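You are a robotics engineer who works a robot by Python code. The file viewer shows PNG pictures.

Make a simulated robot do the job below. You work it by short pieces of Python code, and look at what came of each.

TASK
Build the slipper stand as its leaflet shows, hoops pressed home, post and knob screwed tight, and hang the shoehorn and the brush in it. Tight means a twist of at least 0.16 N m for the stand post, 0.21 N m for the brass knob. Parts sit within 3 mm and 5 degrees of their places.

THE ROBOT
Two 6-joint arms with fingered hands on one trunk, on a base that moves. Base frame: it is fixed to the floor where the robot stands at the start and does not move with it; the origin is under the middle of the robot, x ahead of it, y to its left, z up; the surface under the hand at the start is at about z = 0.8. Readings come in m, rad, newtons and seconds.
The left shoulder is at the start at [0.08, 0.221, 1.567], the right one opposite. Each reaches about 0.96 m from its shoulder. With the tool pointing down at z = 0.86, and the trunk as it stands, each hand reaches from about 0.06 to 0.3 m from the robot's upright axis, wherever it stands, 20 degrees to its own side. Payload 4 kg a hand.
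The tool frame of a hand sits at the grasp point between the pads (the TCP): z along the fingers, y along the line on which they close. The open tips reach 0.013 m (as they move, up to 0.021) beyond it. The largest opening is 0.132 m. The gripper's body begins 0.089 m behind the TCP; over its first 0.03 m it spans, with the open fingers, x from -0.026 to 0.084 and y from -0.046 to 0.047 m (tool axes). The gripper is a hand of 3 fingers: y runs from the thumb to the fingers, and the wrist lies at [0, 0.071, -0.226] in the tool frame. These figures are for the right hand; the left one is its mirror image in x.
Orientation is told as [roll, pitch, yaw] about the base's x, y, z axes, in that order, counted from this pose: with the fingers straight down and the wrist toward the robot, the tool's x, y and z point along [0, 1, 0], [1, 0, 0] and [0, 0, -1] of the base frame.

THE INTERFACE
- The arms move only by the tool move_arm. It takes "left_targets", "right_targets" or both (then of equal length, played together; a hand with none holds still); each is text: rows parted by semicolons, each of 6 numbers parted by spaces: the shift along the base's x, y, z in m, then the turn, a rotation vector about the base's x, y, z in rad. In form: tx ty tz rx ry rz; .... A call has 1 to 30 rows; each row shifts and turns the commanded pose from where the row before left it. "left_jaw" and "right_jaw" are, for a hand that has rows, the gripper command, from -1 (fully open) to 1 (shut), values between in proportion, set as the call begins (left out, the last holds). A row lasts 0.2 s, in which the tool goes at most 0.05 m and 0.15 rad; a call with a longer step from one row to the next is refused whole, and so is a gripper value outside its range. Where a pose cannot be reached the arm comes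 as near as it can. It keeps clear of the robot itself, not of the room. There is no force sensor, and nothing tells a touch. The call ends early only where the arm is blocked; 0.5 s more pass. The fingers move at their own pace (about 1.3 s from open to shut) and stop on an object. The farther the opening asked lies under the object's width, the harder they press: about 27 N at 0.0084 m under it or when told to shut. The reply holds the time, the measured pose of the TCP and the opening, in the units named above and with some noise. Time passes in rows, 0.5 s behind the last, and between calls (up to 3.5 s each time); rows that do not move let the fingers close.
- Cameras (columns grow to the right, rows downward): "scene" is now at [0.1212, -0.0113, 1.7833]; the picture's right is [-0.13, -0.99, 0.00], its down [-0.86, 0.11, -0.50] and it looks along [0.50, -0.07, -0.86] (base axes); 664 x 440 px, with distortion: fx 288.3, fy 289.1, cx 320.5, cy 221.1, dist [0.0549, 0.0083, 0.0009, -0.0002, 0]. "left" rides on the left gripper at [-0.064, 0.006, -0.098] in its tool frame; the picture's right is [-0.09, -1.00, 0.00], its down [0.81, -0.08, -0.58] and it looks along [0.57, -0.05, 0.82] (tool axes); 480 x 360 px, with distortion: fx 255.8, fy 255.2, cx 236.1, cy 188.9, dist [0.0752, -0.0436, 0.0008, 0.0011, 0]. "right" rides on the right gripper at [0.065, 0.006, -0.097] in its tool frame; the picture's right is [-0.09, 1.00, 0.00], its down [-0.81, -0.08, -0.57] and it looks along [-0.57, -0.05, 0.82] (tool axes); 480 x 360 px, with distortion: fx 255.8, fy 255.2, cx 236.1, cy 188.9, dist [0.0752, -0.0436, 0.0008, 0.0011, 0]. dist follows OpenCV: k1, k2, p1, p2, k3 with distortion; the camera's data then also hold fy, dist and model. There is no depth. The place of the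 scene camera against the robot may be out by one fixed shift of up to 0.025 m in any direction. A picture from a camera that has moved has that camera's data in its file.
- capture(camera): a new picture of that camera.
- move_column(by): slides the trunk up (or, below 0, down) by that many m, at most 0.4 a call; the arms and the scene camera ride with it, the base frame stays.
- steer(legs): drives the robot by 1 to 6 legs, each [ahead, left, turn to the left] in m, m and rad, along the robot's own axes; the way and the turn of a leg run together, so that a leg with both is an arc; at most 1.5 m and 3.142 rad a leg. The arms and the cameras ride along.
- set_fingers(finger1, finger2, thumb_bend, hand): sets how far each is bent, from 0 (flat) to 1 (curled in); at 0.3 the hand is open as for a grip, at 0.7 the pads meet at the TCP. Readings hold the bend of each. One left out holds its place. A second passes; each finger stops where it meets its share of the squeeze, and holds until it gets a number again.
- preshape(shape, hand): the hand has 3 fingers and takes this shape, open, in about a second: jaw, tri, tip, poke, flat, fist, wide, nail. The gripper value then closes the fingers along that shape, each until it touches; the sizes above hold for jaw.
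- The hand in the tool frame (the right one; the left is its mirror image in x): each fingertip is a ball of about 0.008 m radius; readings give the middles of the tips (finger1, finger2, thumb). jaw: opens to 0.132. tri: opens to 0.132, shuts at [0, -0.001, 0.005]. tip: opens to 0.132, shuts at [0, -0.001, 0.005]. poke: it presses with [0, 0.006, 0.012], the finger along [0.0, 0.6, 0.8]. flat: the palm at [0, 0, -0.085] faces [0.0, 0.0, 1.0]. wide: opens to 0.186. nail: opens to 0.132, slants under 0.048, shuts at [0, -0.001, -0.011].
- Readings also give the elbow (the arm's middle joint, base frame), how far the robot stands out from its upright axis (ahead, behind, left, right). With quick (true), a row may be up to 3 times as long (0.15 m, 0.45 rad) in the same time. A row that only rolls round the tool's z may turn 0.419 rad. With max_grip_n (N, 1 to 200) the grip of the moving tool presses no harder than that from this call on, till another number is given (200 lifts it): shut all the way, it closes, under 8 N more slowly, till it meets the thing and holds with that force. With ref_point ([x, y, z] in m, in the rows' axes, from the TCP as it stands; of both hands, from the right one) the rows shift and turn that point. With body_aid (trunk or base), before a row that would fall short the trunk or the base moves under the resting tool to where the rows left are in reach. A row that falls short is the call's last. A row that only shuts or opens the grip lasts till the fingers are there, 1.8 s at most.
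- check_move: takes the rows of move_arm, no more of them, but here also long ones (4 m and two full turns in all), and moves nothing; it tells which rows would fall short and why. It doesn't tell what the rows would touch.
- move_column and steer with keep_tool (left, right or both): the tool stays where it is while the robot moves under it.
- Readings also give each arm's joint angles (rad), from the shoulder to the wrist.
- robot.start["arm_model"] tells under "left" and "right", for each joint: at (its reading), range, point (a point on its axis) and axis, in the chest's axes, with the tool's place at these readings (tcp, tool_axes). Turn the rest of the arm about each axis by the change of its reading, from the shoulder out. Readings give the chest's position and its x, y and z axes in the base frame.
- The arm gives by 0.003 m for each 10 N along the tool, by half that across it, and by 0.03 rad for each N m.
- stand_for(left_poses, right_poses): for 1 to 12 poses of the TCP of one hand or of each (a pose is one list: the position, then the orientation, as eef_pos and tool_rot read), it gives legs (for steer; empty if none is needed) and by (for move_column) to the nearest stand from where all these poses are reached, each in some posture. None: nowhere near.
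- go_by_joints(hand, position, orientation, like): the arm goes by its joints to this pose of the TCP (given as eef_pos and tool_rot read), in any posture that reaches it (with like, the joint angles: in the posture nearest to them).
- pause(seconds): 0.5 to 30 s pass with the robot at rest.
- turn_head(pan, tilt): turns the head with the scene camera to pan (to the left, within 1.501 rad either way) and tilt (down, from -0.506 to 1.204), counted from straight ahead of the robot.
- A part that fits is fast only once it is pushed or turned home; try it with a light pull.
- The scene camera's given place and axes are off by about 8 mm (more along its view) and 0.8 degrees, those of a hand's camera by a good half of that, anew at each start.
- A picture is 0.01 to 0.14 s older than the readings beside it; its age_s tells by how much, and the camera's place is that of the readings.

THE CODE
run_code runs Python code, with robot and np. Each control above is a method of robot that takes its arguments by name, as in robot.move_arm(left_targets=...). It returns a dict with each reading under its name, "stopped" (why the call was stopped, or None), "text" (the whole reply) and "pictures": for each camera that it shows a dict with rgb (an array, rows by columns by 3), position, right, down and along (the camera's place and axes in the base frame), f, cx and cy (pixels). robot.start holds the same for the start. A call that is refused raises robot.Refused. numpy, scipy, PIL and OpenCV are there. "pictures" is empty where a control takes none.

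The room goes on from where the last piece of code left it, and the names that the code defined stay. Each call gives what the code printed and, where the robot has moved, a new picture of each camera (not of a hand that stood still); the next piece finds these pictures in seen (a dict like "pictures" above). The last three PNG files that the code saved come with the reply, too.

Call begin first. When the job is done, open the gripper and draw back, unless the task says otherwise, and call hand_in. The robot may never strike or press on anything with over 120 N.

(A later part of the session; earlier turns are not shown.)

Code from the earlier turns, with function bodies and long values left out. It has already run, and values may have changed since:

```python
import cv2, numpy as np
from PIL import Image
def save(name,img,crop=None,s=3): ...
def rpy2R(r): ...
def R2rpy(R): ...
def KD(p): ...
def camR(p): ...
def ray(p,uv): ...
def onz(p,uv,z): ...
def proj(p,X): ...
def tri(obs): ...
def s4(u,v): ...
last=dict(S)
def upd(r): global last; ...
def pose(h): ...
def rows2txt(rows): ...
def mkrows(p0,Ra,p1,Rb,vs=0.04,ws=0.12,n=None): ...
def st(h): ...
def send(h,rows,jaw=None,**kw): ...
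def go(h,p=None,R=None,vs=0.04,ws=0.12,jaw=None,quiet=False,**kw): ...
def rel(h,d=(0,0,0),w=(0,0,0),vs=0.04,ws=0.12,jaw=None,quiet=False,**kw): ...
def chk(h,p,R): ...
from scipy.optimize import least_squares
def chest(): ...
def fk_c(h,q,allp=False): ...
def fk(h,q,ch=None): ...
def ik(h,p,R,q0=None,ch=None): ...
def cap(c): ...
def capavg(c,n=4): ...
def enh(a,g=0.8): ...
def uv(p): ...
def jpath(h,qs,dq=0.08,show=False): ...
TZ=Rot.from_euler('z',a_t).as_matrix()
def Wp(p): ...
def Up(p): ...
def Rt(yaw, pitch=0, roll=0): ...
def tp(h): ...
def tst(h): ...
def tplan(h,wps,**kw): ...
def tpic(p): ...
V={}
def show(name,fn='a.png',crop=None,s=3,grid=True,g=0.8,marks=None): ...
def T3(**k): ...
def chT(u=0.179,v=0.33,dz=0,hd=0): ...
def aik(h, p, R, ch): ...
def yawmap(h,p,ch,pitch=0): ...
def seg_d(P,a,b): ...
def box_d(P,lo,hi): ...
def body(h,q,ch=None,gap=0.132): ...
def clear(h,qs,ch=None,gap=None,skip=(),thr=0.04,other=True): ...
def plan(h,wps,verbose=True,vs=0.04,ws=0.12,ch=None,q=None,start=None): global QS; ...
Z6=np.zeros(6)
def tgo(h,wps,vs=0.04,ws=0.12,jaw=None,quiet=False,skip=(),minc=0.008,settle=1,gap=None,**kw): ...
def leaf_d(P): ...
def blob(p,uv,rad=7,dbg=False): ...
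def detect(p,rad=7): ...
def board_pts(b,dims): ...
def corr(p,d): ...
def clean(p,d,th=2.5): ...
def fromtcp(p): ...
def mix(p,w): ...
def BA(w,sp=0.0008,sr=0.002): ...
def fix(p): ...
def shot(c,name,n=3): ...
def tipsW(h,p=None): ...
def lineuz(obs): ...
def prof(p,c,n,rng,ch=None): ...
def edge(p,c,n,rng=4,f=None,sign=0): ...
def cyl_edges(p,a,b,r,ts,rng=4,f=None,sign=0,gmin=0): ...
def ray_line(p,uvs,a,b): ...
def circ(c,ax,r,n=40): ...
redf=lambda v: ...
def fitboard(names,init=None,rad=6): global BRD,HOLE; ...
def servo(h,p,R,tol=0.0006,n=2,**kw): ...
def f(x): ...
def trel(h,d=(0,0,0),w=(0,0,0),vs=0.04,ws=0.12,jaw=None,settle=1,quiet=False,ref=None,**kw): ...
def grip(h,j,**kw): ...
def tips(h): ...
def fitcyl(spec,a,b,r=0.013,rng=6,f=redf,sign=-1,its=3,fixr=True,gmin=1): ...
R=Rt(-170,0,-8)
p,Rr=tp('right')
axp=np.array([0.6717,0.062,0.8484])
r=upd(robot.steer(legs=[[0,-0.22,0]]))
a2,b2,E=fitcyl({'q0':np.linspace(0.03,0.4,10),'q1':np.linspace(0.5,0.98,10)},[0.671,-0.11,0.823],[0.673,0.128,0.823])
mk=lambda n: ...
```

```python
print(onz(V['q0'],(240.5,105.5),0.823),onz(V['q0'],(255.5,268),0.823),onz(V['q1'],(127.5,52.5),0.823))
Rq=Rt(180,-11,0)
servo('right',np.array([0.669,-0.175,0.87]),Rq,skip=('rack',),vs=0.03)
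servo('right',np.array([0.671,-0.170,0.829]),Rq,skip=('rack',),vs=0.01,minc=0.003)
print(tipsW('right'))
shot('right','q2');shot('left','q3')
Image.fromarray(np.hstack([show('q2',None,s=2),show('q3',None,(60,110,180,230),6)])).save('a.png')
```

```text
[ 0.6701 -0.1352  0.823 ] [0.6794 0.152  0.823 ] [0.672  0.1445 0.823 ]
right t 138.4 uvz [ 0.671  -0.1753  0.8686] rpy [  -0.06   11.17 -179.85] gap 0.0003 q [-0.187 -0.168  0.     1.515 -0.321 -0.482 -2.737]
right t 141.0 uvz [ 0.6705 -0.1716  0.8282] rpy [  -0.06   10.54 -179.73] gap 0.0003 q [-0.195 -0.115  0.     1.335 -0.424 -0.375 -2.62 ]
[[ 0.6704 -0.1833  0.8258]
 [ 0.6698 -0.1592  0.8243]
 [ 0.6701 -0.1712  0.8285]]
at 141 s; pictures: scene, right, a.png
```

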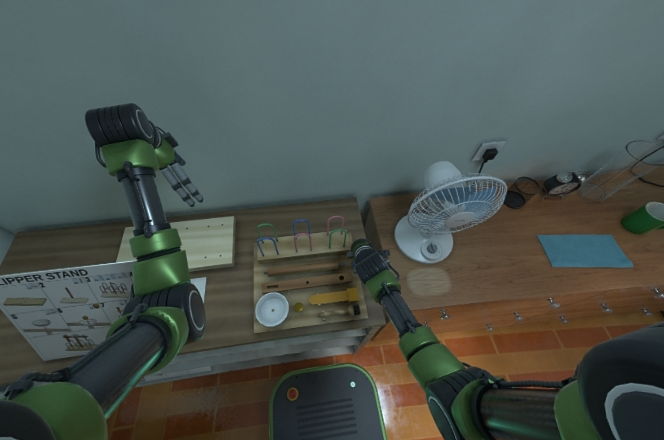

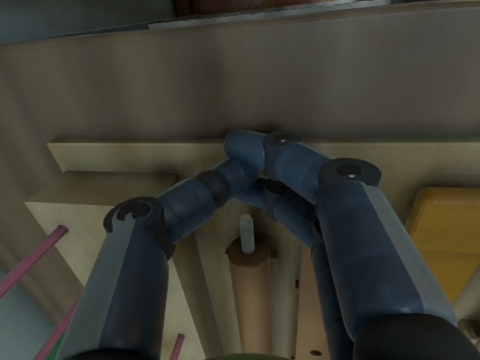

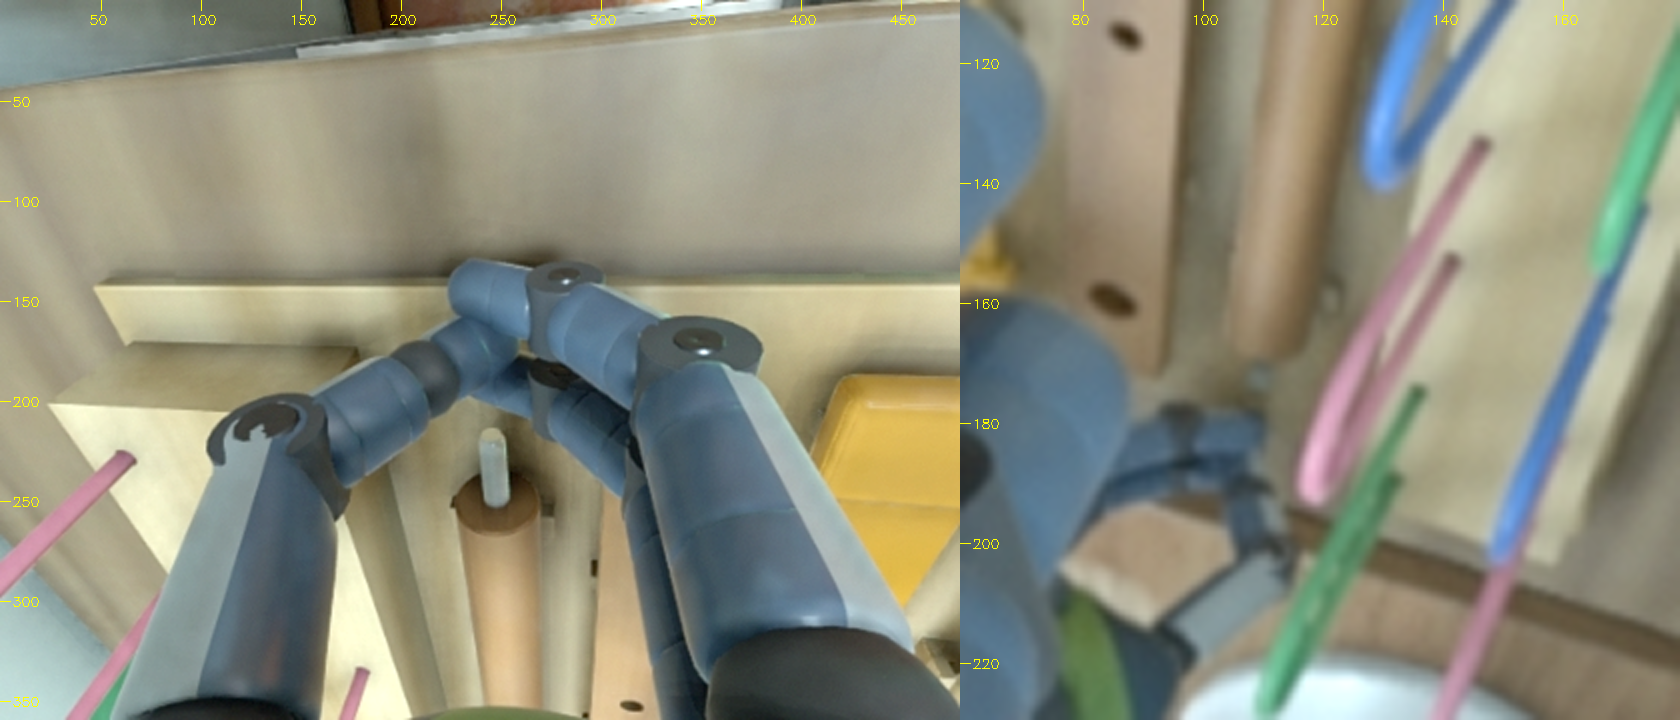

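```python
trel('right',(0.001,0.01,0.0015),vs=0.01)
trel('right',(0.0005,0.055,0),vs=0.006);print(tipsW('right'))
shot('right','q2');shot('left','q3')
Image.fromarray(np.hstack([show('q2',None,s=2),show('q3',None,(40,0,220,180),4)])).save('a.png')
```

```text
right t 141.9 uvz [ 0.6714 -0.1612  0.8289] rpy [   0.06   10.54 -179.73] gap 0.0003 q [-0.229 -0.108  0.     1.333 -0.476 -0.393 -2.552]
right t 144.3 uvz [ 0.6724 -0.1055  0.8294] rpy [   0.06   10.54 -179.73] gap 0.0003 q [-0.394 -0.061  0.     1.288 -0.7   -0.482 -2.243]
[[ 0.6723 -0.1172  0.827 ]
 [ 0.6717 -0.0931  0.8255]
 [ 0.672  -0.1051  0.8297]]
at 144 s; pictures: scene, right, a.png
```

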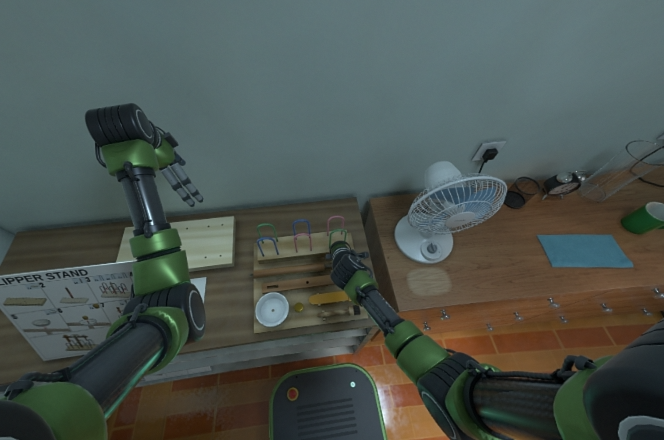

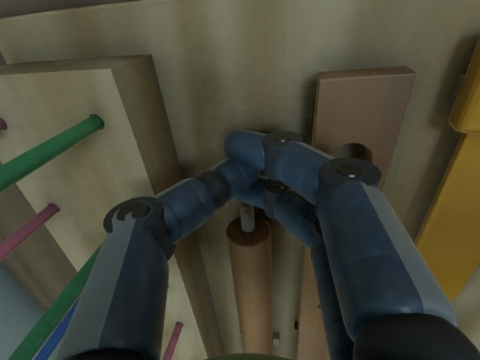

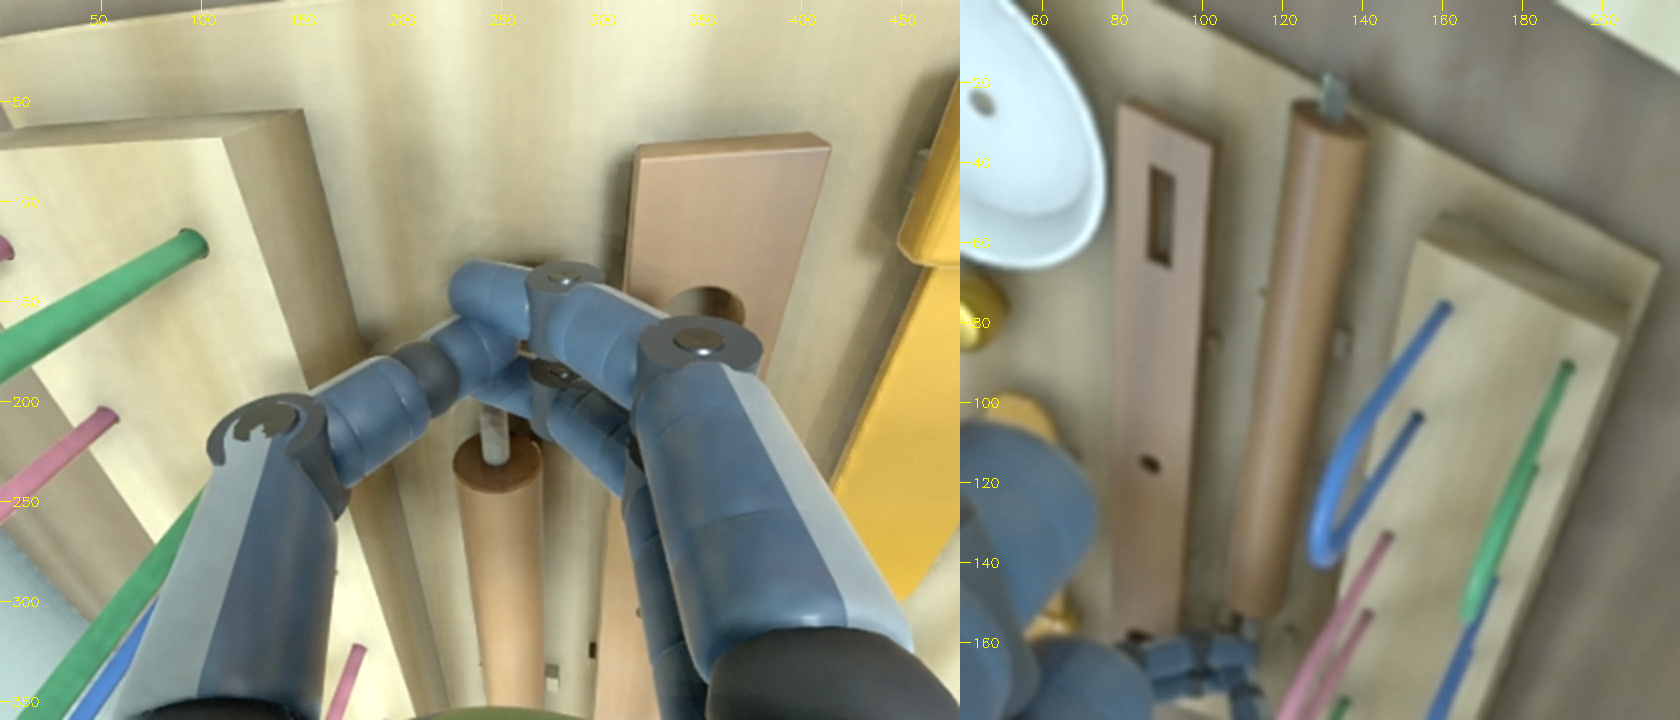

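```python
trel('right',(0.0,0.111,0),vs=0.007);print(tipsW('right'))
trel('right',(0,-0.012,0),vs=0.006)
trel('right',(-0.015,0,0.06),vs=0.02)
tgo('right',[([0.64,0.0,1.0],Rt(180,-10,0))],skip=('rack',),jaw=0.3)
shot('right','q4');shot('left','q5')
Image.fromarray(np.hstack([show('q4',None,s=2),show('q5',None,(40,0,220,180),4)])).save('a.png')
```

```text
right t 147.9 uvz [0.6713 0.0051 0.8283] rpy [   0.06   10.54 -179.73] gap 0.0003 q [-0.67   0.101  0.     1.098 -0.915 -0.653 -1.876]
[[ 0.6711 -0.0066  0.8259]
 [ 0.6705  0.0175  0.8244]
 [ 0.6708  0.0055  0.8286]]
right t 148.7 uvz [ 0.6714 -0.0052  0.8286] rpy [  -0.06   10.54 -179.73] gap 0.0003 q [-0.644  0.079  0.     1.129 -0.895 -0.637 -1.911]
right t 150.0 uvz [ 0.6572 -0.0053  0.8893] rpy [  -0.06   10.54 -179.73] gap 0.0003 q [-0.667 -0.017  0.     1.428 -0.737 -0.792 -2.112]
right t 151.1 uvz [ 0.6407 -0.0008  1.0008] rpy [  -0.06   10.14 -179.73] gap 0.0453 q [-0.703 -0.077  0.     1.815 -0.599 -1.079 -2.334]
at 151 s; pictures: scene, right, a.png
```

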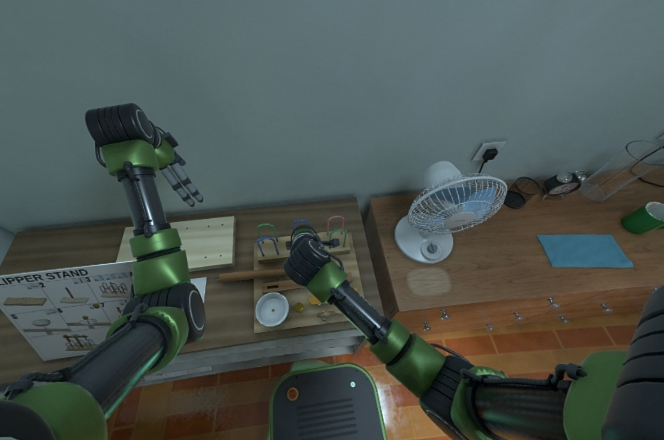

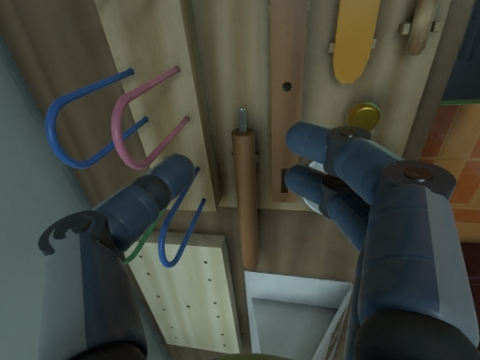

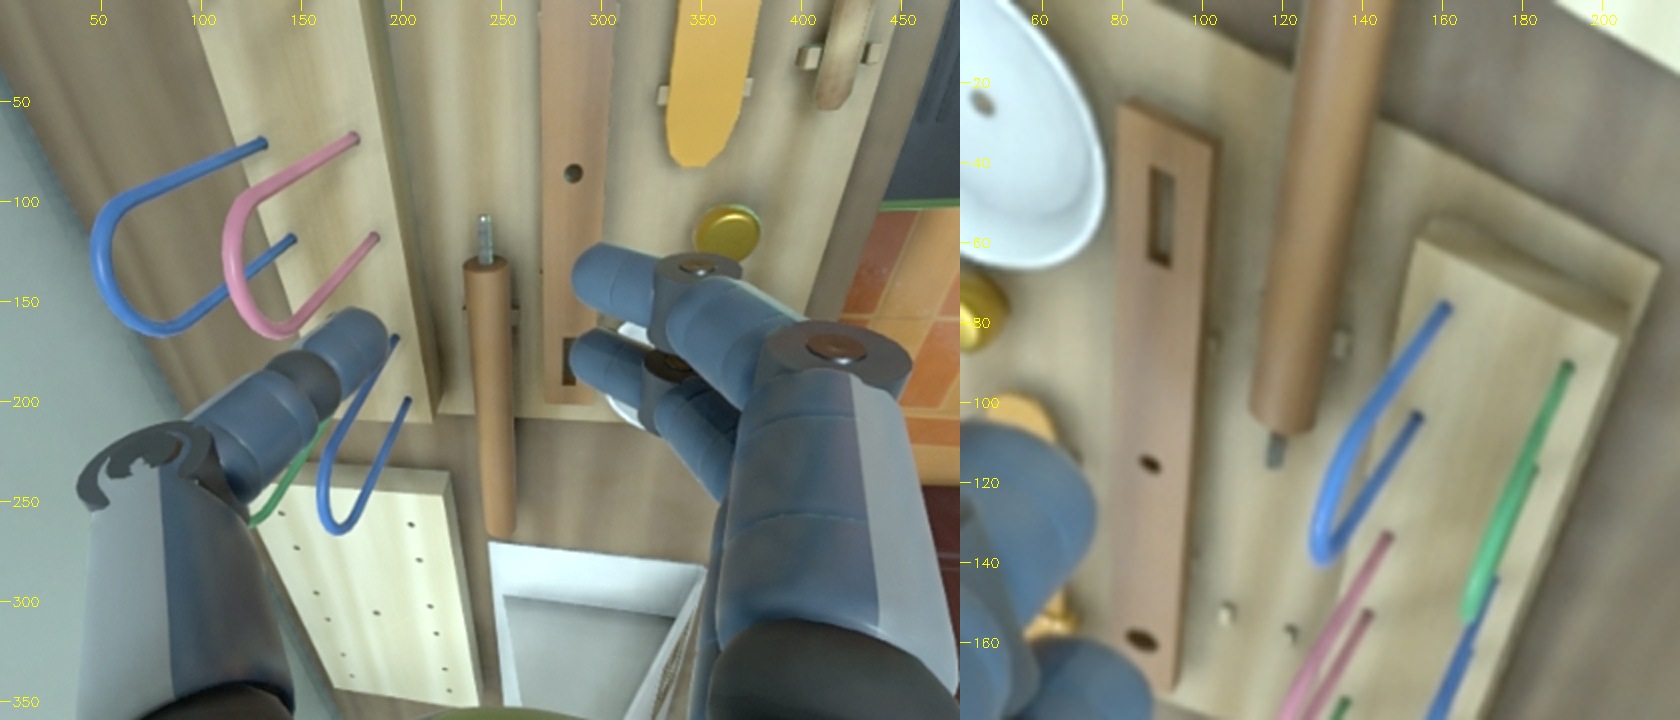

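```python
tgo('right',[([0.64,-0.03,1.02],Rt(180,-5,0))])
r=upd(robot.steer(legs=[[0,0.22,0]]));print(Up(r['chest position']))
send('right',[Z6])
servo('right',np.array([0.672,0.187,0.90]),Rt(180,0,0),vs=0.03,jaw=0.35,skip=('rack',))
shot('right','q6');shot('left','q7')
a2,b2,E=fitcyl({'q6':np.r_[np.linspace(0.4,0.97,14)],'q7':np.linspace(0.62,0.98,10)},[0.671,0.052,0.8225],[0.673,0.29,0.8225])
mk=lambda n:np.vstack([proj(V[n],circ(a2,b2-a2,0.013,16)),proj(V[n],circ(b2,b2-a2,0.013,16)),np.array(E[n]).reshape(-1,2)])
Image.fromarray(np.hstack([show('q6',None,s=2,marks=mk('q6')),show('q7',None,(40,80,220,260),4,marks=mk('q7'))])).save('a.png')
```

```text
right t 151.8 uvz [ 0.6399 -0.0291  1.0192] rpy [ -0.11   5.1  179.75] gap 0.0459 q [-0.611 -0.075  0.     1.897 -0.461 -1.175 -2.485]
[0.1818 0.2105 1.5677]
right t 157.4 uvz [0.6714 0.1887 0.8997] rpy [  -0.11   -0.   -179.9 ] gap 0.0433 q [-0.531  0.051  0.     1.431 -0.429 -0.901 -2.438]
cyl [0.6731 0.052  0.82  ] [0.6777 0.29   0.8221] r 0.0131 res 0.27 {'q6': 28, 'q7': 20}
at 157 s; pictures: scene, right, left, a.png
```

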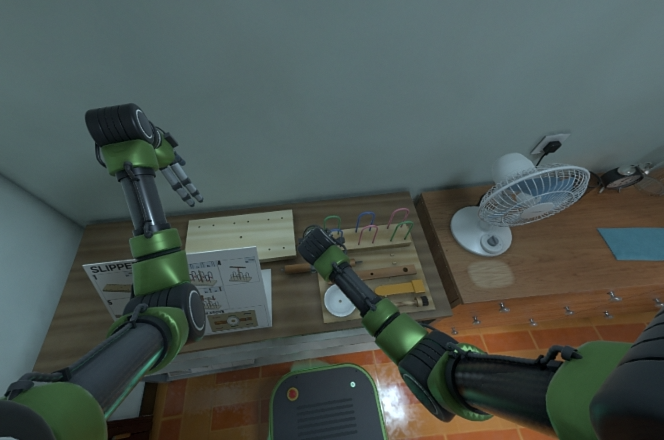

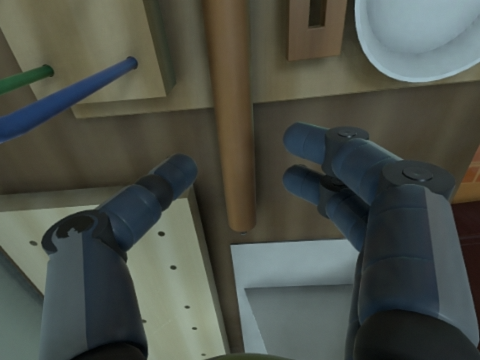

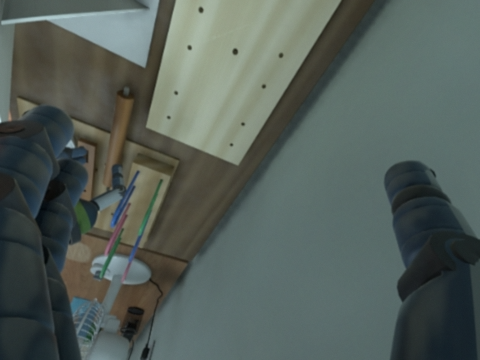

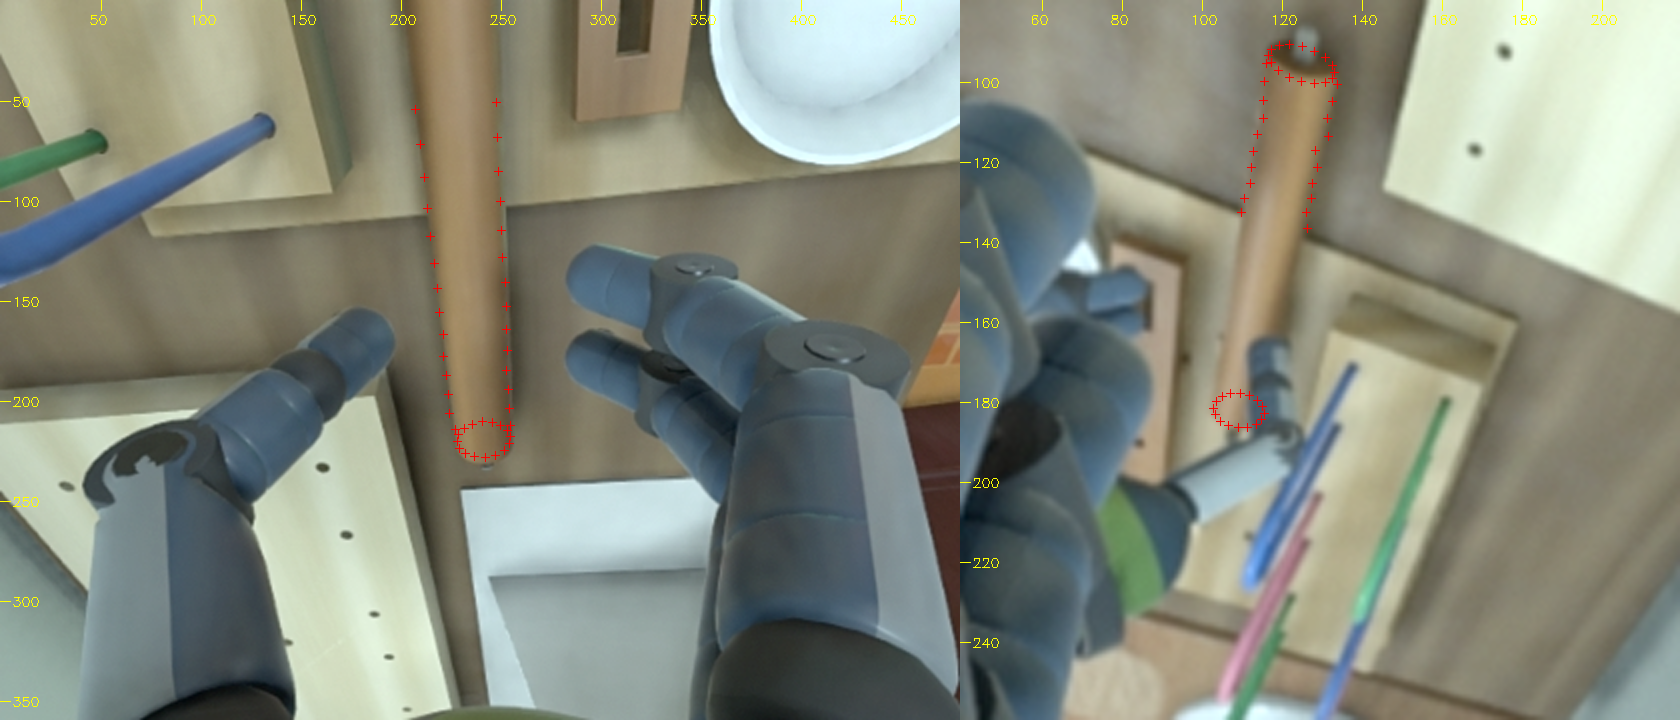

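```python
Rp=Rt(179,0,0)
servo('right',np.array([0.6757,0.184,0.845]),Rp,vs=0.02,jaw=0.45,skip=('rack',))
servo('right',np.array([0.6757,0.184,0.8245]),Rp,vs=0.008,skip=('rack',),minc=0.001);print(tipsW('right'))
grip('right',1);print(tipsW('right'))
trel('right',(0,0,0.015),vs=0.005);tips('right')
send('right',[Z6]*5);tips('right')
shot('right','q6');shot('left','q7')
a2,b2,E=fitcyl({'q6':np.r_[np.linspace(0.35,0.48,5),np.linspace(0.65,0.97,10)],'q7':np.linspace(0.68,0.98,10)},[0.673,0.053,0.835],[0.6777,0.293,0.835])
mk=lambda n:np.vstack([proj(V[n],circ(a2,b2-a2,0.013,16)),proj(V[n],circ(b2,b2-a2,0.013,16)),np.array(E[n]).reshape(-1,2)])
Image.fromarray(np.hstack([show('q6',None,s=2,marks=mk('q6')),show('q7',None,(40,80,220,260),4,marks=mk('q7'))])).save('a.png')
```

```text
right t 160.0 uvz [0.6751 0.1847 0.8455] rpy [  0.23   0.11 178.89] gap 0.037 q [-0.524  0.103  0.     1.201 -0.52  -0.749 -2.309]
right t 162.3 uvz [0.676  0.1837 0.8245] rpy [ -0.23   0.06 178.84] gap 0.0372 q [-0.518  0.129  0.     1.103 -0.552 -0.682 -2.264]
[[0.6499 0.1722 0.8194]
 [0.6502 0.1959 0.8198]
 [0.703  0.1831 0.8208]]
right t 164.1 uvz [0.6758 0.1839 0.8227] rpy [ -0.23   0.06 178.84] gap 0.0249 q [-0.52   0.129  0.     1.103 -0.552 -0.682 -2.262]
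  tips [[0.0129, 0.0209, 0.0054], [-0.0119, 0.0215, 0.005], [-0.0004, -0.0183, 0.0018]]
[[0.6547 0.1715 0.8172]
 [0.6546 0.1963 0.8177]
 [0.6941 0.184  0.8209]]
right t 165.2 uvz [0.6756 0.1836 0.8401] rpy [ -0.23   0.06 178.84] gap 0.0249 q [-0.52   0.106  0.     1.18  -0.518 -0.73  -2.304]
  tips [[0.0129, 0.0209, 0.0054], [-0.0119, 0.0215, 0.005], [-0.0004, -0.0183, 0.0018]] [0.62, 0.62, 0.63] 0.0249
  tips [[0.0125, 0.0199, 0.0049], [-0.0117, 0.02, 0.0051], [-0.0003, -0.0176, 0.0037]] [0.63, 0.63, 0.63] 0.025
cyl [0.672  0.053  0.8406] [0.6772 0.293  0.8393] r 0.0130 res 0.22 {'q6': 30, 'q7': 20}
at 166 s; pictures: scene, right, a.png
```

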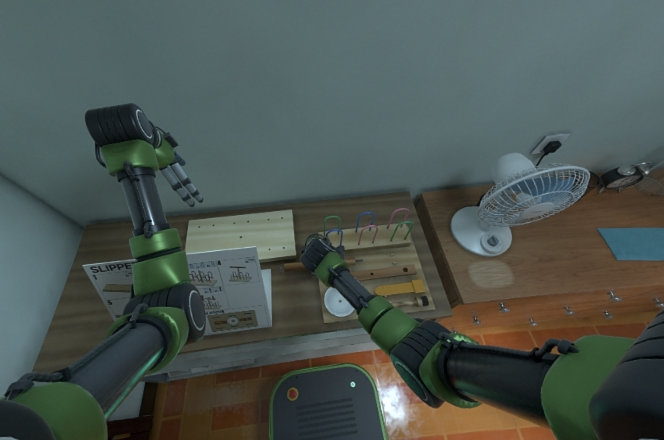

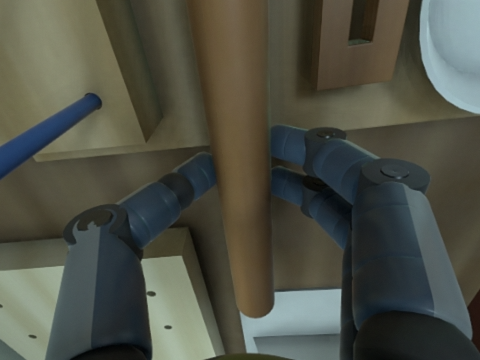

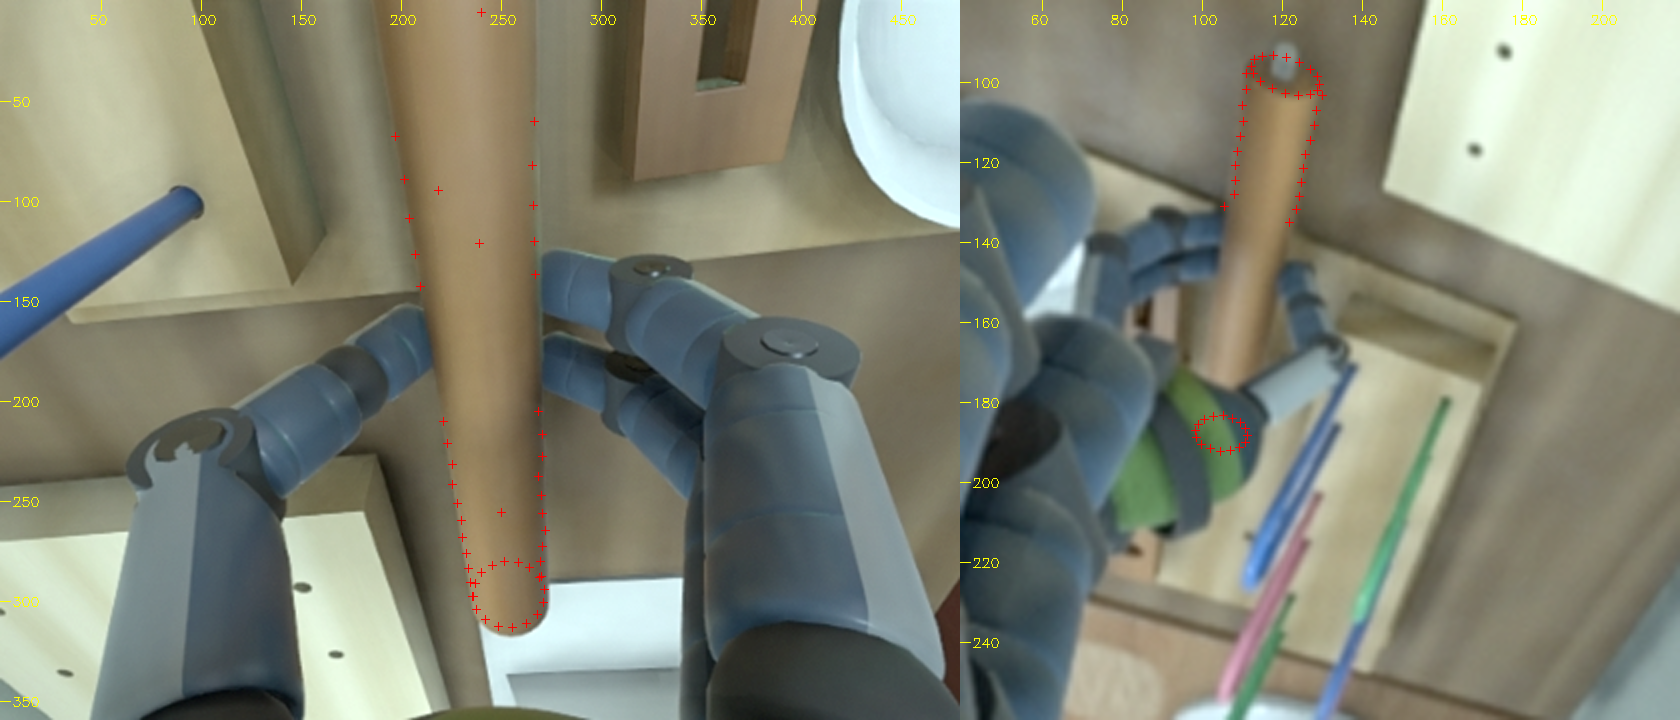

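```python
def inhand(h,name,A,B,ts):
    # fit post in tool frame from own camera (radius known)
    t,R=V[name]['tool'];a_,b_,E=fitcyl({name:ts},t+R@A,t+R@B);return R.T@(a_-t),R.T@(b_-t)
t,R=V['q6']['tool'];PA,PB=R.T@(a2-t),R.T@(b2-t);print(PA,PB)
ts=np.r_[np.linspace(0.33,0.46,6),np.linspace(0.66,0.97,10)]
print(inhand('right','q6',PA,PB,ts))
upd(robot.pause(seconds=8));tips('right');shot('right','q8')
print(inhand('right','q8',PA,PB,ts))
d=np.abs(V['q8']['rgb'].astype(int)-V['q6']['rgb']).max(2);Image.fromarray(np.clip(d*8,0,255).astype(np.uint8)).save('a.png')
def Rside(az,dn=0):
    # tool z at azimuth az (deg from u), tool x up
    z=np.array([np.cos(np.radians(az)),np.sin(np.radians(az)),0]);x=np.array([0,0,1.]);return np.array([x,np.cross(z,x),z]).T
for az in(0,15,30,45,60):
  for q0 in([-0.5,0.3,0,1.2,-1.3,-1.3,0],[-0.5,0.3,0,1.2,1.3,1.3,0],[-0.5,0.3,0,1.2,1.3,-1.3,0]):
    q,e,m=ik('right',Wp([0.818,0.441,0.96]),TZ@Rside(az),q0)
    if e<1e-3: print(az,q,round(m,2),clear('right',[q],gap=0.026,other=False,thr=0.06))
```

```text
[ 0.1311  0.001  -0.001 ] [-0.1089  0.0006  0.0013]
cyl [0.6723 0.0529 0.8378] [0.6766 0.2931 0.8428] r 0.0130 res 0.19 {'q6': 32}
(array([0.1312, 0.0007, 0.0018]), array([-0.109 ,  0.0011, -0.0022]))
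  tips [[0.0115, 0.0182, 0.0043], [-0.0125, 0.0179, 0.0033], [-0.0003, -0.02, 0.004]] [0.64, 0.64, 0.63] 0.0236
cyl [0.6725 0.0531 0.8486] [0.6796 0.2929 0.8349] r 0.0130 res 0.14 {'q8': 32}
(array([ 0.131 ,  0.0005, -0.0091]), array([-0.1088, -0.0019,  0.0057]))
at 174 s; pictures: scene, a.png
```

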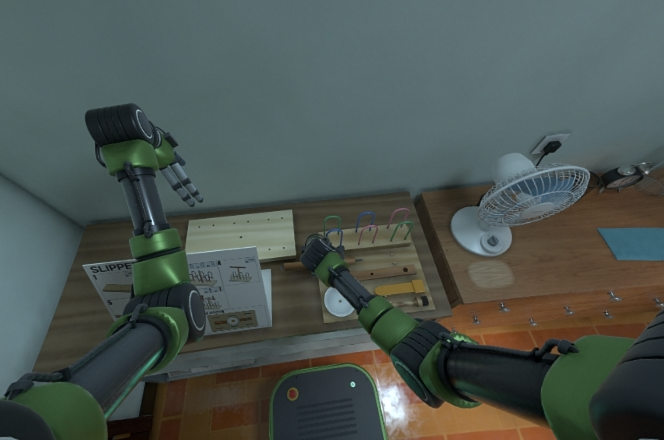

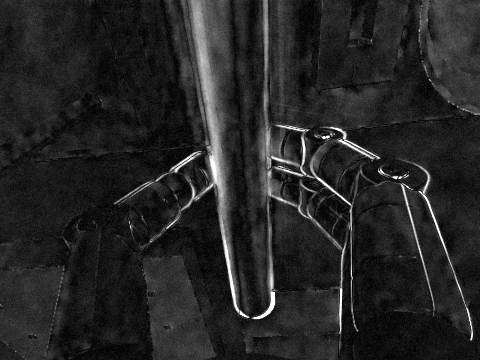

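```python
for i in range(4):
    shot('right','q8');shot('left','q9');t,R=V['q8']['tool']
    a2,b2,E=fitcyl({'q8':ts,'q9':np.linspace(0.68,0.98,10)},t+R@PA,t+R@PB);print(R.T@(a2-t),R.T@(b2-t),R.T@((a2*0.109+b2*0.131)/0.24-t))
    upd(robot.pause(seconds=3));tips('right')
for dz in(0,-0.1,-0.2):
 for az in(0,20,40,60):
  for q0 in([-0.5,0.3,0,1.2,-1.3,-1.3,0],[-0.5,0.3,0,1.2,1.3,1.3,0],[-0.5,0.3,0,1.2,1.3,-1.3,0],[-0.5,0.3,0,1.2,-1.3,1.3,0]):
    ch=chT(u=0.182,v=0.21,dz=dz)
    q,e,m=ik('right',Wp([0.818,0.441,0.96]),TZ@Rside(az),q0,ch)
    if e<1e-3: print(dz,az,q,round(m,2),clear('right',[q],ch,gap=0.026,other=False,thr=0.06))
```

```text
cyl [0.6737 0.0529 0.8397] [0.6792 0.293  0.8395] r 0.0130 res 0.16 {'q8': 30, 'q9': 20}
[ 0.1311 -0.0007 -0.0002] [-0.1089 -0.0015  0.0011] [ 0.0001 -0.0011  0.0005]
  tips [[0.0116, 0.0185, 0.0037], [-0.0122, 0.0195, 0.0035], [-0.0004, -0.0188, 0.0042]] [0.64, 0.64, 0.63] 0.0242
cyl [0.6738 0.0529 0.8377] [0.6785 0.293  0.8392] r 0.0130 res 0.26 {'q8': 31, 'q9': 20}
[ 0.1312 -0.0009  0.0019] [-0.1089 -0.0009  0.0014] [ 0.0001 -0.0009  0.0017]
  tips [[0.0116, 0.0185, 0.0037], [-0.0122, 0.0195, 0.0035], [-0.0004, -0.0188, 0.0042]] [0.64, 0.64, 0.63] 0.0242
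cyl [0.6735 0.053  0.8396] [0.6786 0.293  0.8395] r 0.0130 res 0.25 {'q8': 31, 'q9': 20}
[ 0.1311 -0.0005 -0.    ] [-0.1089 -0.0009  0.0011] [ 0.0001 -0.0007  0.0006]
  tips [[0.0116, 0.0185, 0.0037], [-0.0122, 0.0195, 0.0035], [-0.0004, -0.0188, 0.0042]] [0.64, 0.64, 0.63] 0.0242
cyl [0.674  0.0529 0.8386] [0.6781 0.293  0.8411] r 0.0130 res 0.26 {'q8': 31, 'q9': 20}
[ 0.1311 -0.001   0.001 ] [-0.1089 -0.0004 -0.0005] [ 0.0001 -0.0007  0.0002]
  tips [[0.0116, 0.0185, 0.0037], [-0.0122, 0.0195, 0.0035], [-0.0004, -0.0188, 0.0042]] [0.64, 0.64, 0.63] 0.0242
-0.1 0 [-0.8508  0.5937  0.      0.3987  0.2753  0.5933  1.3438] 0.36 {'leaf': (np.float64(-0.061), 'wrist', 0)}
-0.1 0 [-0.8508  0.5937  0.      0.3986  0.2753  0.5933  1.3438] 0.36 {'leaf': (np.float64(-0.061), 'wrist', 0)}
-0.1 0 [-0.8508  0.5937  0.      0.3987  0.2753  0.5933  1.3438] 0.36 {'leaf': (np.float64(-0.061), 'wrist', 0)}
-0.1 0 [-0.8508  0.5937  0.      0.3986  0.2753  0.5933  1.3438] 0.36 {'leaf': (np.float64(-0.061), 'wrist', 0)}
-0.1 20 [-0.6917  0.4355  0.      0.6799  2.4386 -0.5685 -0.948 ] 0.42 {'leaf': (np.float64(-0.025), 'wrist', 0)}
-0.1 20 [-0.6917  0.4355  0.      0.6799  2.4386 -0.5685 -0.948 ] 0.42 {'leaf': (np.float64(-0.025), 'wrist', 0)}
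-0.1 20 [-0.6917  0.4355  0.      0.6799  2.4386 -0.5685 -0.948 ] 0.42 {'leaf': (np.float64(-0.025), 'wrist', 0)}
-0.1 20 [-0.6917  0.4353  0.      0.6801 -0.7031  0.5684  2.1938] 0.65 {'leaf': (np.float64(-0.025), 'wrist', 0)}
-0.1 40 [-0.5285  0.5423  0.      0.493   1.9784 -0.9809 -0.6569] 0.46 {'leaf': (np.float64(0.048), 'flange', 0), 'rack': (np.float64(0.03), 'wrist', 0)}
-0.1 40 [-0.5285  0.5423  0.      0.4931  1.9784 -0.9809 -0.6569] 0.46 {'leaf': (np.float64(0.048), 'flange', 0), 'rack': (np.float64(0.03), 'wrist', 0)}
-0.1 40 [-0.5285  0.5423  0.      0.4931  1.9784 -0.9809 -0.6569] 0.46 {'leaf': (np.float64(0.048), 'flange', 0), 'rack': (np.float64(0.03), 'wrist', 0)}
-0.1 40 [-0.5285  0.542   0.      0.4936 -1.1634  0.9808  2.485 ] 0.46 {'leaf': (np.float64(0.048), 'flange', 0), 'rack': (np.float64(0.03), 'wrist', 0)}
-0.2 0 [-0.8501  0.3689  0.      1.1009  1.0016  0.1807  0.5797] 1.02 {'leaf': (np.float64(-0.061), 'wrist', 0)}
-0.2 0 [-0.8501  0.3689  0.      1.1009  1.0016  0.1807  0.5797] 1.02 {'leaf': (np.float64(-0.061), 'wrist', 0)}
-0.2 0 [-0.8501  0.3689  0.      1.1009  1.0016  0.1807  0.5797] 1.02 {'leaf': (np.float64(-0.061), 'wrist', 0)}
-0.2 0 [-0.8501  0.3689  0.      1.1009  1.0016  0.1807  0.5797] 1.02 {'leaf': (np.float64(-0.061), 'wrist', 0)}
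-0.2 20 [-0.6912  0.2927  0.      1.2123  1.741  -0.3615 -0.1789] 1.12 {'leaf': (np.float64(-0.025), 'wrist', 0)}
-0.2 20 [-0.6912  0.2927  0.      1.2123  1.741  -0.3615 -0.1789] 1.12 {'leaf': (np.float64(-0.025), 'wrist', 0)}
-0.2 20 [-0.6912  0.2927  0.      1.2123  1.741  -0.3615 -0.1789] 1.12 {'leaf': (np.float64(-0.025), 'wrist', 0)}
-0.2 20 [-0.6912  0.2926  0.      1.2123 -1.4006  0.3615  2.9626] 0.04 {'leaf': (np.float64(-0.025), 'wrist', 0)}
-0.2 40 [-0.5281  0.3495  0.      1.1289  1.6482 -0.8717 -0.1167] 1.09 {'leaf': (np.float64(0.048), 'flange', 0), 'rack': (np.float64(0.03), 'wrist', 0)}
-0.2 40 [-0.5281  0.3495  0.      1.1289  1.6482 -0.8717 -0.1167] 1.09 {'leaf': (np.float64(0.048), 'flange', 0), 'rack': (np.float64(0.03), 'wrist', 0)}
-0.2 40 [-0.5281  0.3495  0.      1.1289  1.6482 -0.8717 -0.1167] 1.09 {'leaf': (np.float64(0.048), 'flange', 0), 'rack': (np.float64(0.03), 'wrist', 0)}
-0.2 60 [-0.4097  0.5495  0.      0.8094  1.622  -1.3411 -0.2142] 0.67 {'rack': (np.float64(-0.007), 'fore', 0)}
-0.2 60 [-0.4097  0.5495  0.      0.8093  1.622  -1.3411 -0.2142] 0.67 {'rack': (np.float64(-0.007), 'fore', 0)}
-0.2 60 [-0.4097  0.5495  0.      0.8093  1.622  -1.3411 -0.2142] 0.67 {'rack': (np.float64(-0.007), 'fore', 0)}
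at 186 s; pictures: scene
```

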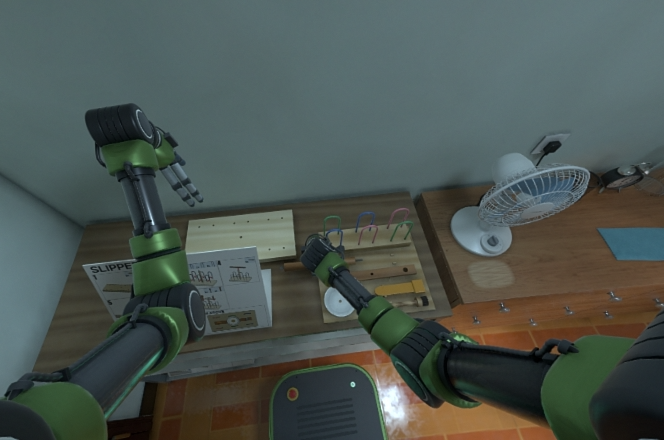

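```python
HELD={'left':[],'right':[]}
_body0=body
def body(h,q,ch=None,gap=0.132):
    out=_body0(h,q,ch,gap)
    c,C=ch or chest();p,R=fk_c(h,q);p=TZ.T@(c+C@p);R=TZ.T@C@R
    return out+[(p+R@np.array(x),r,'held') for x,r in HELD[h]]
HELD['right']=[([x,0,0],0.014) for x in np.linspace(-0.12,0.16,12)]
for dz in(-0.08,-0.12,-0.16):
    ch=chT(u=0.182,v=0.21,dz=dz)
    print(dz,yawmap('left',[0.818,0.441,1.065],ch),yawmap('right',[0.818,0.441,1.065],ch))
    for y in(-170,-130,-90,-70):
        q,e,m=aik('left',[0.818,0.441,1.065],Rt(y),ch);print('  ',y,q,round(e,3),round(m,2),clear('left',[q],ch,gap=0.04,other=False,thr=0.08))
    q,e,m=ik('right',Wp([0.818,0.441,0.94]),TZ@Rside(42),[-0.53,0.42,0,0.85,1.75,-0.9,-0.3],ch);print('  R',q,round(e,3),clear('right',[q],ch,gap=0.026,other=False,thr=0.06))
```

```text
-0.08 .######...........###### ###.###................#
   -170 [-0.0048  0.3824  0.      1.7035 -0.1165 -1.4005 -2.9838] 0.0 0.02 {}
   -130 [-0.0856  0.4471  0.      1.6007 -0.5537 -1.5974 -2.3295] 0.0 0.41 {}
   -90 [-0.1078  0.5698  0.      1.3963 -0.7547 -1.9405 -1.7582] 0.0 0.07 {}
   -70 [-0.0836  0.6423  0.      1.2159 -0.7276 -2.0071 -1.45  ] 0.034 0.0 {'wall': (np.float64(0.056), 'wrist', 0)}
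  R [-0.5206  0.6479  0.      0.2119  2.0284 -1.0546 -0.8066] 0.021 {'leaf': (np.float64(0.042), 'flange', 0), 'table': (np.float64(0.014), 'held', 0), 'rack': (np.float64(0.024), 'wrist', 0)}
-0.12 .######............##### ###.####..............##
   -170 [-0.0048  0.4295  0.      1.758  -0.1151 -1.5014 -2.9956] 0.0 0.01 {}
   -130 [-0.0856  0.4909  0.      1.6558 -0.5573 -1.6814 -2.3817] 0.0 0.33 {}
   -90 [-0.1076  0.6068  0.      1.4539 -0.7828 -2.0071 -1.8302] 0.001 0.0 {}
   -70 [-0.0777  0.6694  0.      1.2554 -0.756  -2.0071 -1.5187] 0.055 0.0 {'wall': (np.float64(0.054), 'wrist', 0)}
  R [-0.514   0.5758  0.      0.4308  1.9592 -1.0308 -0.6689] 0.0 {'table': (np.float64(0.001), 'held', 0), 'rack': (np.float64(0.023), 'wrist', 0)}
-0.16 .#####.............##### ###.####..............##
   -170 [-0.0061  0.4857  0.      1.7998 -0.1171 -1.5989 -3.002 ] 0.001 0.0 {}
   -130 [-0.0856  0.5436  0.      1.6981 -0.565  -1.7618 -2.4329] 0.0 0.25 {}
   -90 [-0.1031  0.6417  0.      1.4856 -0.8059 -2.0071 -1.8952] 0.02 0.0 {'leaf': (np.float64(0.076), 'fore', 0)}
   -70 [-0.0746  0.7003  0.      1.2926 -0.7904 -2.0071 -1.5889] 0.075 0.0 {'leaf': (np.float64(0.07), 'fore', 0), 'wall': (np.float64(0.052), 'wrist', 0)}
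  R [-0.5139  0.4359  0.      0.811   1.8095 -0.9564 -0.396 ] 0.0 {'table': (np.float64(0.001), 'held', 0), 'rack': (np.float64(0.023), 'wrist', 0)}
at 186 s; pictures: none, as the robot has not moved
```

```python
tgo('left',[([0.82,0.62,1.20],Rt(-150,0,-5))])
Rp=Rt(179,0,0)
tgo('right',[([0.672,0.184,0.90],Rp),([0.66,0.17,0.985],Rp),([0.65,0.10,1.03],Rp),([0.65,0.08,1.09],Rp)],vs=0.02,skip=('rack','table'));tips('right')
def jplan(h,qs,dq=0.06,ch=None):
    global QS
    q=np.array(last[h+'_joint angles']);QS=[];q0=q
    for q1 in qs:
        q1=np.array(q1);n=max(1,int(np.ceil(np.max(np.abs(q1-q0))/dq)));QS+=[q0+(q1-q0)*i/n for i in range(1,n+1)];q0=q1
    p0,Ra=fk(h,q);rows=[]
    for q_ in QS:
        p,R=fk(h,q_);rows+=mkrows(p0,Ra,p,R,0.045,0.14);p0,Ra=p,R
    print('jplan rows',len(rows),clear(h,QS,thr=0.08));return rows
qe,e,m=ik('right',Wp([0.72,0.14,1.18]),TZ@Rside(30),[-0.3,0.2,0,1.4,1.6,-0.8,0]);print(qe,e,m)
rows=jplan('right',[qe],0.08)
for q_ in QS[::3]:
    p,R=fk('right',q_);print(Up(p),'post up dir',TZ.T@R[:,0],'z',TZ.T@R[:,2])
print(robot.check_move(right_targets=rows2txt(rows[:30]))['text'])
```

```text
left t 188.3 uvz [0.8199 0.6209 1.1996] rpy [   4.24   -2.64 -150.33] gap 0.1319 q [ 0.337  0.545  0.     1.634 -0.051 -1.522 -2.95 ]
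right t 192.4 uvz [0.65   0.0798 1.0901] rpy [  0.06  -0.06 179.01] gap 0.0246 q [-0.286 -0.075  0.     2.131 -0.202 -1.384 -2.864]
  tips [[0.0116, 0.0185, 0.0037], [-0.0123, 0.019, 0.0046], [0.0002, -0.0188, 0.0031]] [0.63, 0.63, 0.63] 0.0246
[ 0.0713 -0.2121  0.      1.8559  1.5499 -1.2888  0.0775] 7.916447301197031e-14 0.7096876879878735
jplan rows 37 {}
[0.6424 0.0925 1.0867] post up dir [-0.0683 -0.994  -0.0855] z [-0.0154  0.0867 -0.9961]
[0.6335 0.1322 1.0813] post up dir [-0.2334 -0.9168 -0.3241] z [-0.0567  0.3456 -0.9367]
[0.6277 0.1682 1.0871] post up dir [-0.4143 -0.7579 -0.5039] z [-0.0695  0.5784 -0.8128]
[0.6265 0.1976 1.1017] post up dir [-0.5944 -0.5362 -0.5994] z [-0.0465  0.767  -0.64  ]
[0.6304 0.2185 1.1223] post up dir [-0.7537 -0.2788 -0.5951] z [ 0.0149  0.8981 -0.4397]
[0.6393 0.2296 1.1453] post up dir [-0.8721 -0.0181 -0.4891] z [ 0.1123  0.9653 -0.236 ]
[0.6523 0.2311 1.1673] post up dir [-0.9323  0.2126 -0.2928] z [ 0.2379  0.9699 -0.0532]
[0.6679 0.2239 1.1852] post up dir [-0.923   0.3837 -0.0309] z [0.3799 0.9208 0.0884]
[0.6841 0.21   1.1969] post up dir [-0.8408  0.4734  0.2626] z [0.524  0.8336 0.175 ]
[0.699  0.192  1.2013] post up dir [-0.6913  0.471   0.548 ] z [0.6555 0.7279 0.2012]
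[0.7107 0.1727 1.1988] post up dir [-0.4877  0.3791  0.7864] z [0.7617 0.625  0.1711]
[0.7179 0.1547 1.1909] post up dir [-0.2497  0.2131  0.9446] z [0.8334 0.5442 0.0975]
[0.72 0.14 1.18] post up dir [ 0. -0.  1.] z [0.8661 0.5    0.    ]
every row is in reach
right fingertips at the last pose, as now bent (base frame): [[0.735, -0.023, 1.221], [0.747, -0.036, 1.204], [0.732, -0.003, 1.187]]
at 192 s; pictures: scene, right, left
```

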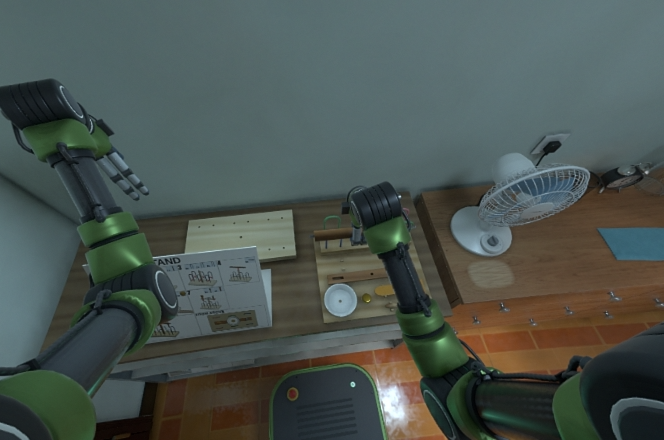

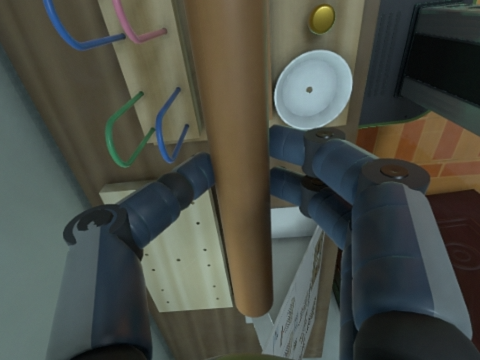

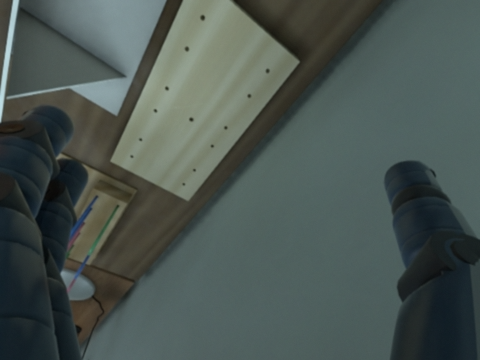

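```python
send('right',rows+[Z6]);tst('right');tips('right')
shot('right','u0');print(inhand('right','u0',PA,PB,ts))
```

```text
right t 201.1 uvz [0.7238 0.1417 1.1792] rpy [ 90.13  -0.17 -60.2 ] gap 0.0248 q [ 0.066 -0.215  0.     1.859  1.546 -1.281  0.073]
  tips [[0.0116, 0.0185, 0.0037], [-0.012, 0.0193, 0.0037], [0.0002, -0.0188, 0.0031]] [0.64, 0.64, 0.63] 0.0248
cyl [0.7171 0.1377 1.3103] [0.7249 0.1416 1.0703] r 0.0130 res 0.1 {'u0': 32}
(array([ 0.1311,  0.0009, -0.0073]), array([-0.1089,  0.0006,  0.0013]))
at 201 s; pictures: scene, right
```

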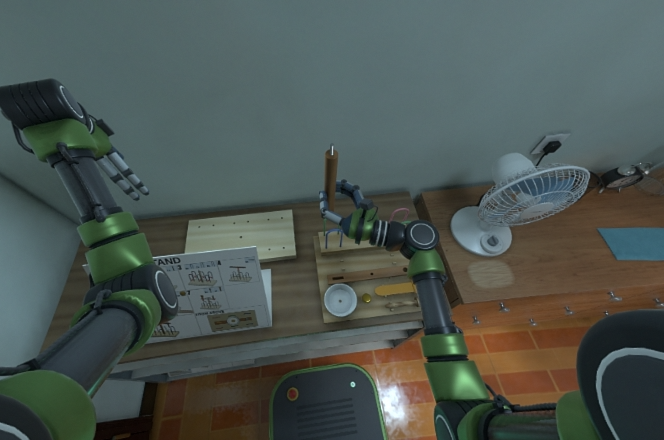

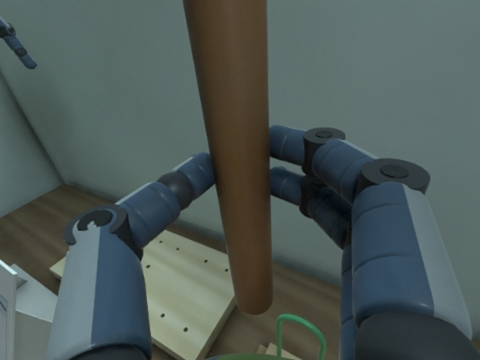

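```python
r=upd(robot.steer(legs=[[0,0.09,0]]))
r=upd(robot.move_column(by=-0.10));print(Up(r['chest position']));tst('right');tst('left')
tgo('right',[([0.77,0.30,1.06],Rside(38)),([0.818,0.441,0.99],Rside(42))],vs=0.025);tips('right')
tgo('left',[([0.84,0.66,0.94],Rt(-155,5,-10))])
shot('right','u1');shot('left','u2')
Image.fromarray(np.hstack([show('u1',None,s=2),show('u2',None,s=2)])).save('a.png')
```

```text
[0.1828 0.2953 1.4697]
right t 204.8 uvz [0.7231 0.2302 1.0791] rpy [ 90.01  -0.29 -60.2 ] gap 0.025 q [ 0.068 -0.213  0.     1.855  1.546 -1.283  0.07 ]
left t 204.8 uvz [0.8209 0.7078 1.0998] rpy [   4.3    -2.69 -150.21] gap 0.1319 q [ 0.333  0.543  0.     1.63  -0.052 -1.518 -2.948]
near {'leaf': (np.float64(0.021), 'palm', 7), 'rack': (np.float64(0.012), 'wrist', 8)}
right t 207.8 uvz [0.8155 0.4419 0.9895] rpy [ 90.18  -0.   -48.17] gap 0.0252 q [-0.354  0.295  0.     0.995  1.724 -1.093 -0.323]
  tips [[0.0116, 0.0185, 0.0037], [-0.012, 0.0193, 0.0037], [0.0002, -0.0188, 0.0031]] [0.64, 0.64, 0.63] 0.0252
left t 209.5 uvz [0.8373 0.6599 0.9418] rpy [   6.82   -8.94 -155.08] gap 0.1319 q [ 0.274  0.499  0.     1.232  0.012 -1.175 -2.936]
at 210 s; pictures: scene, right, left, a.png
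```

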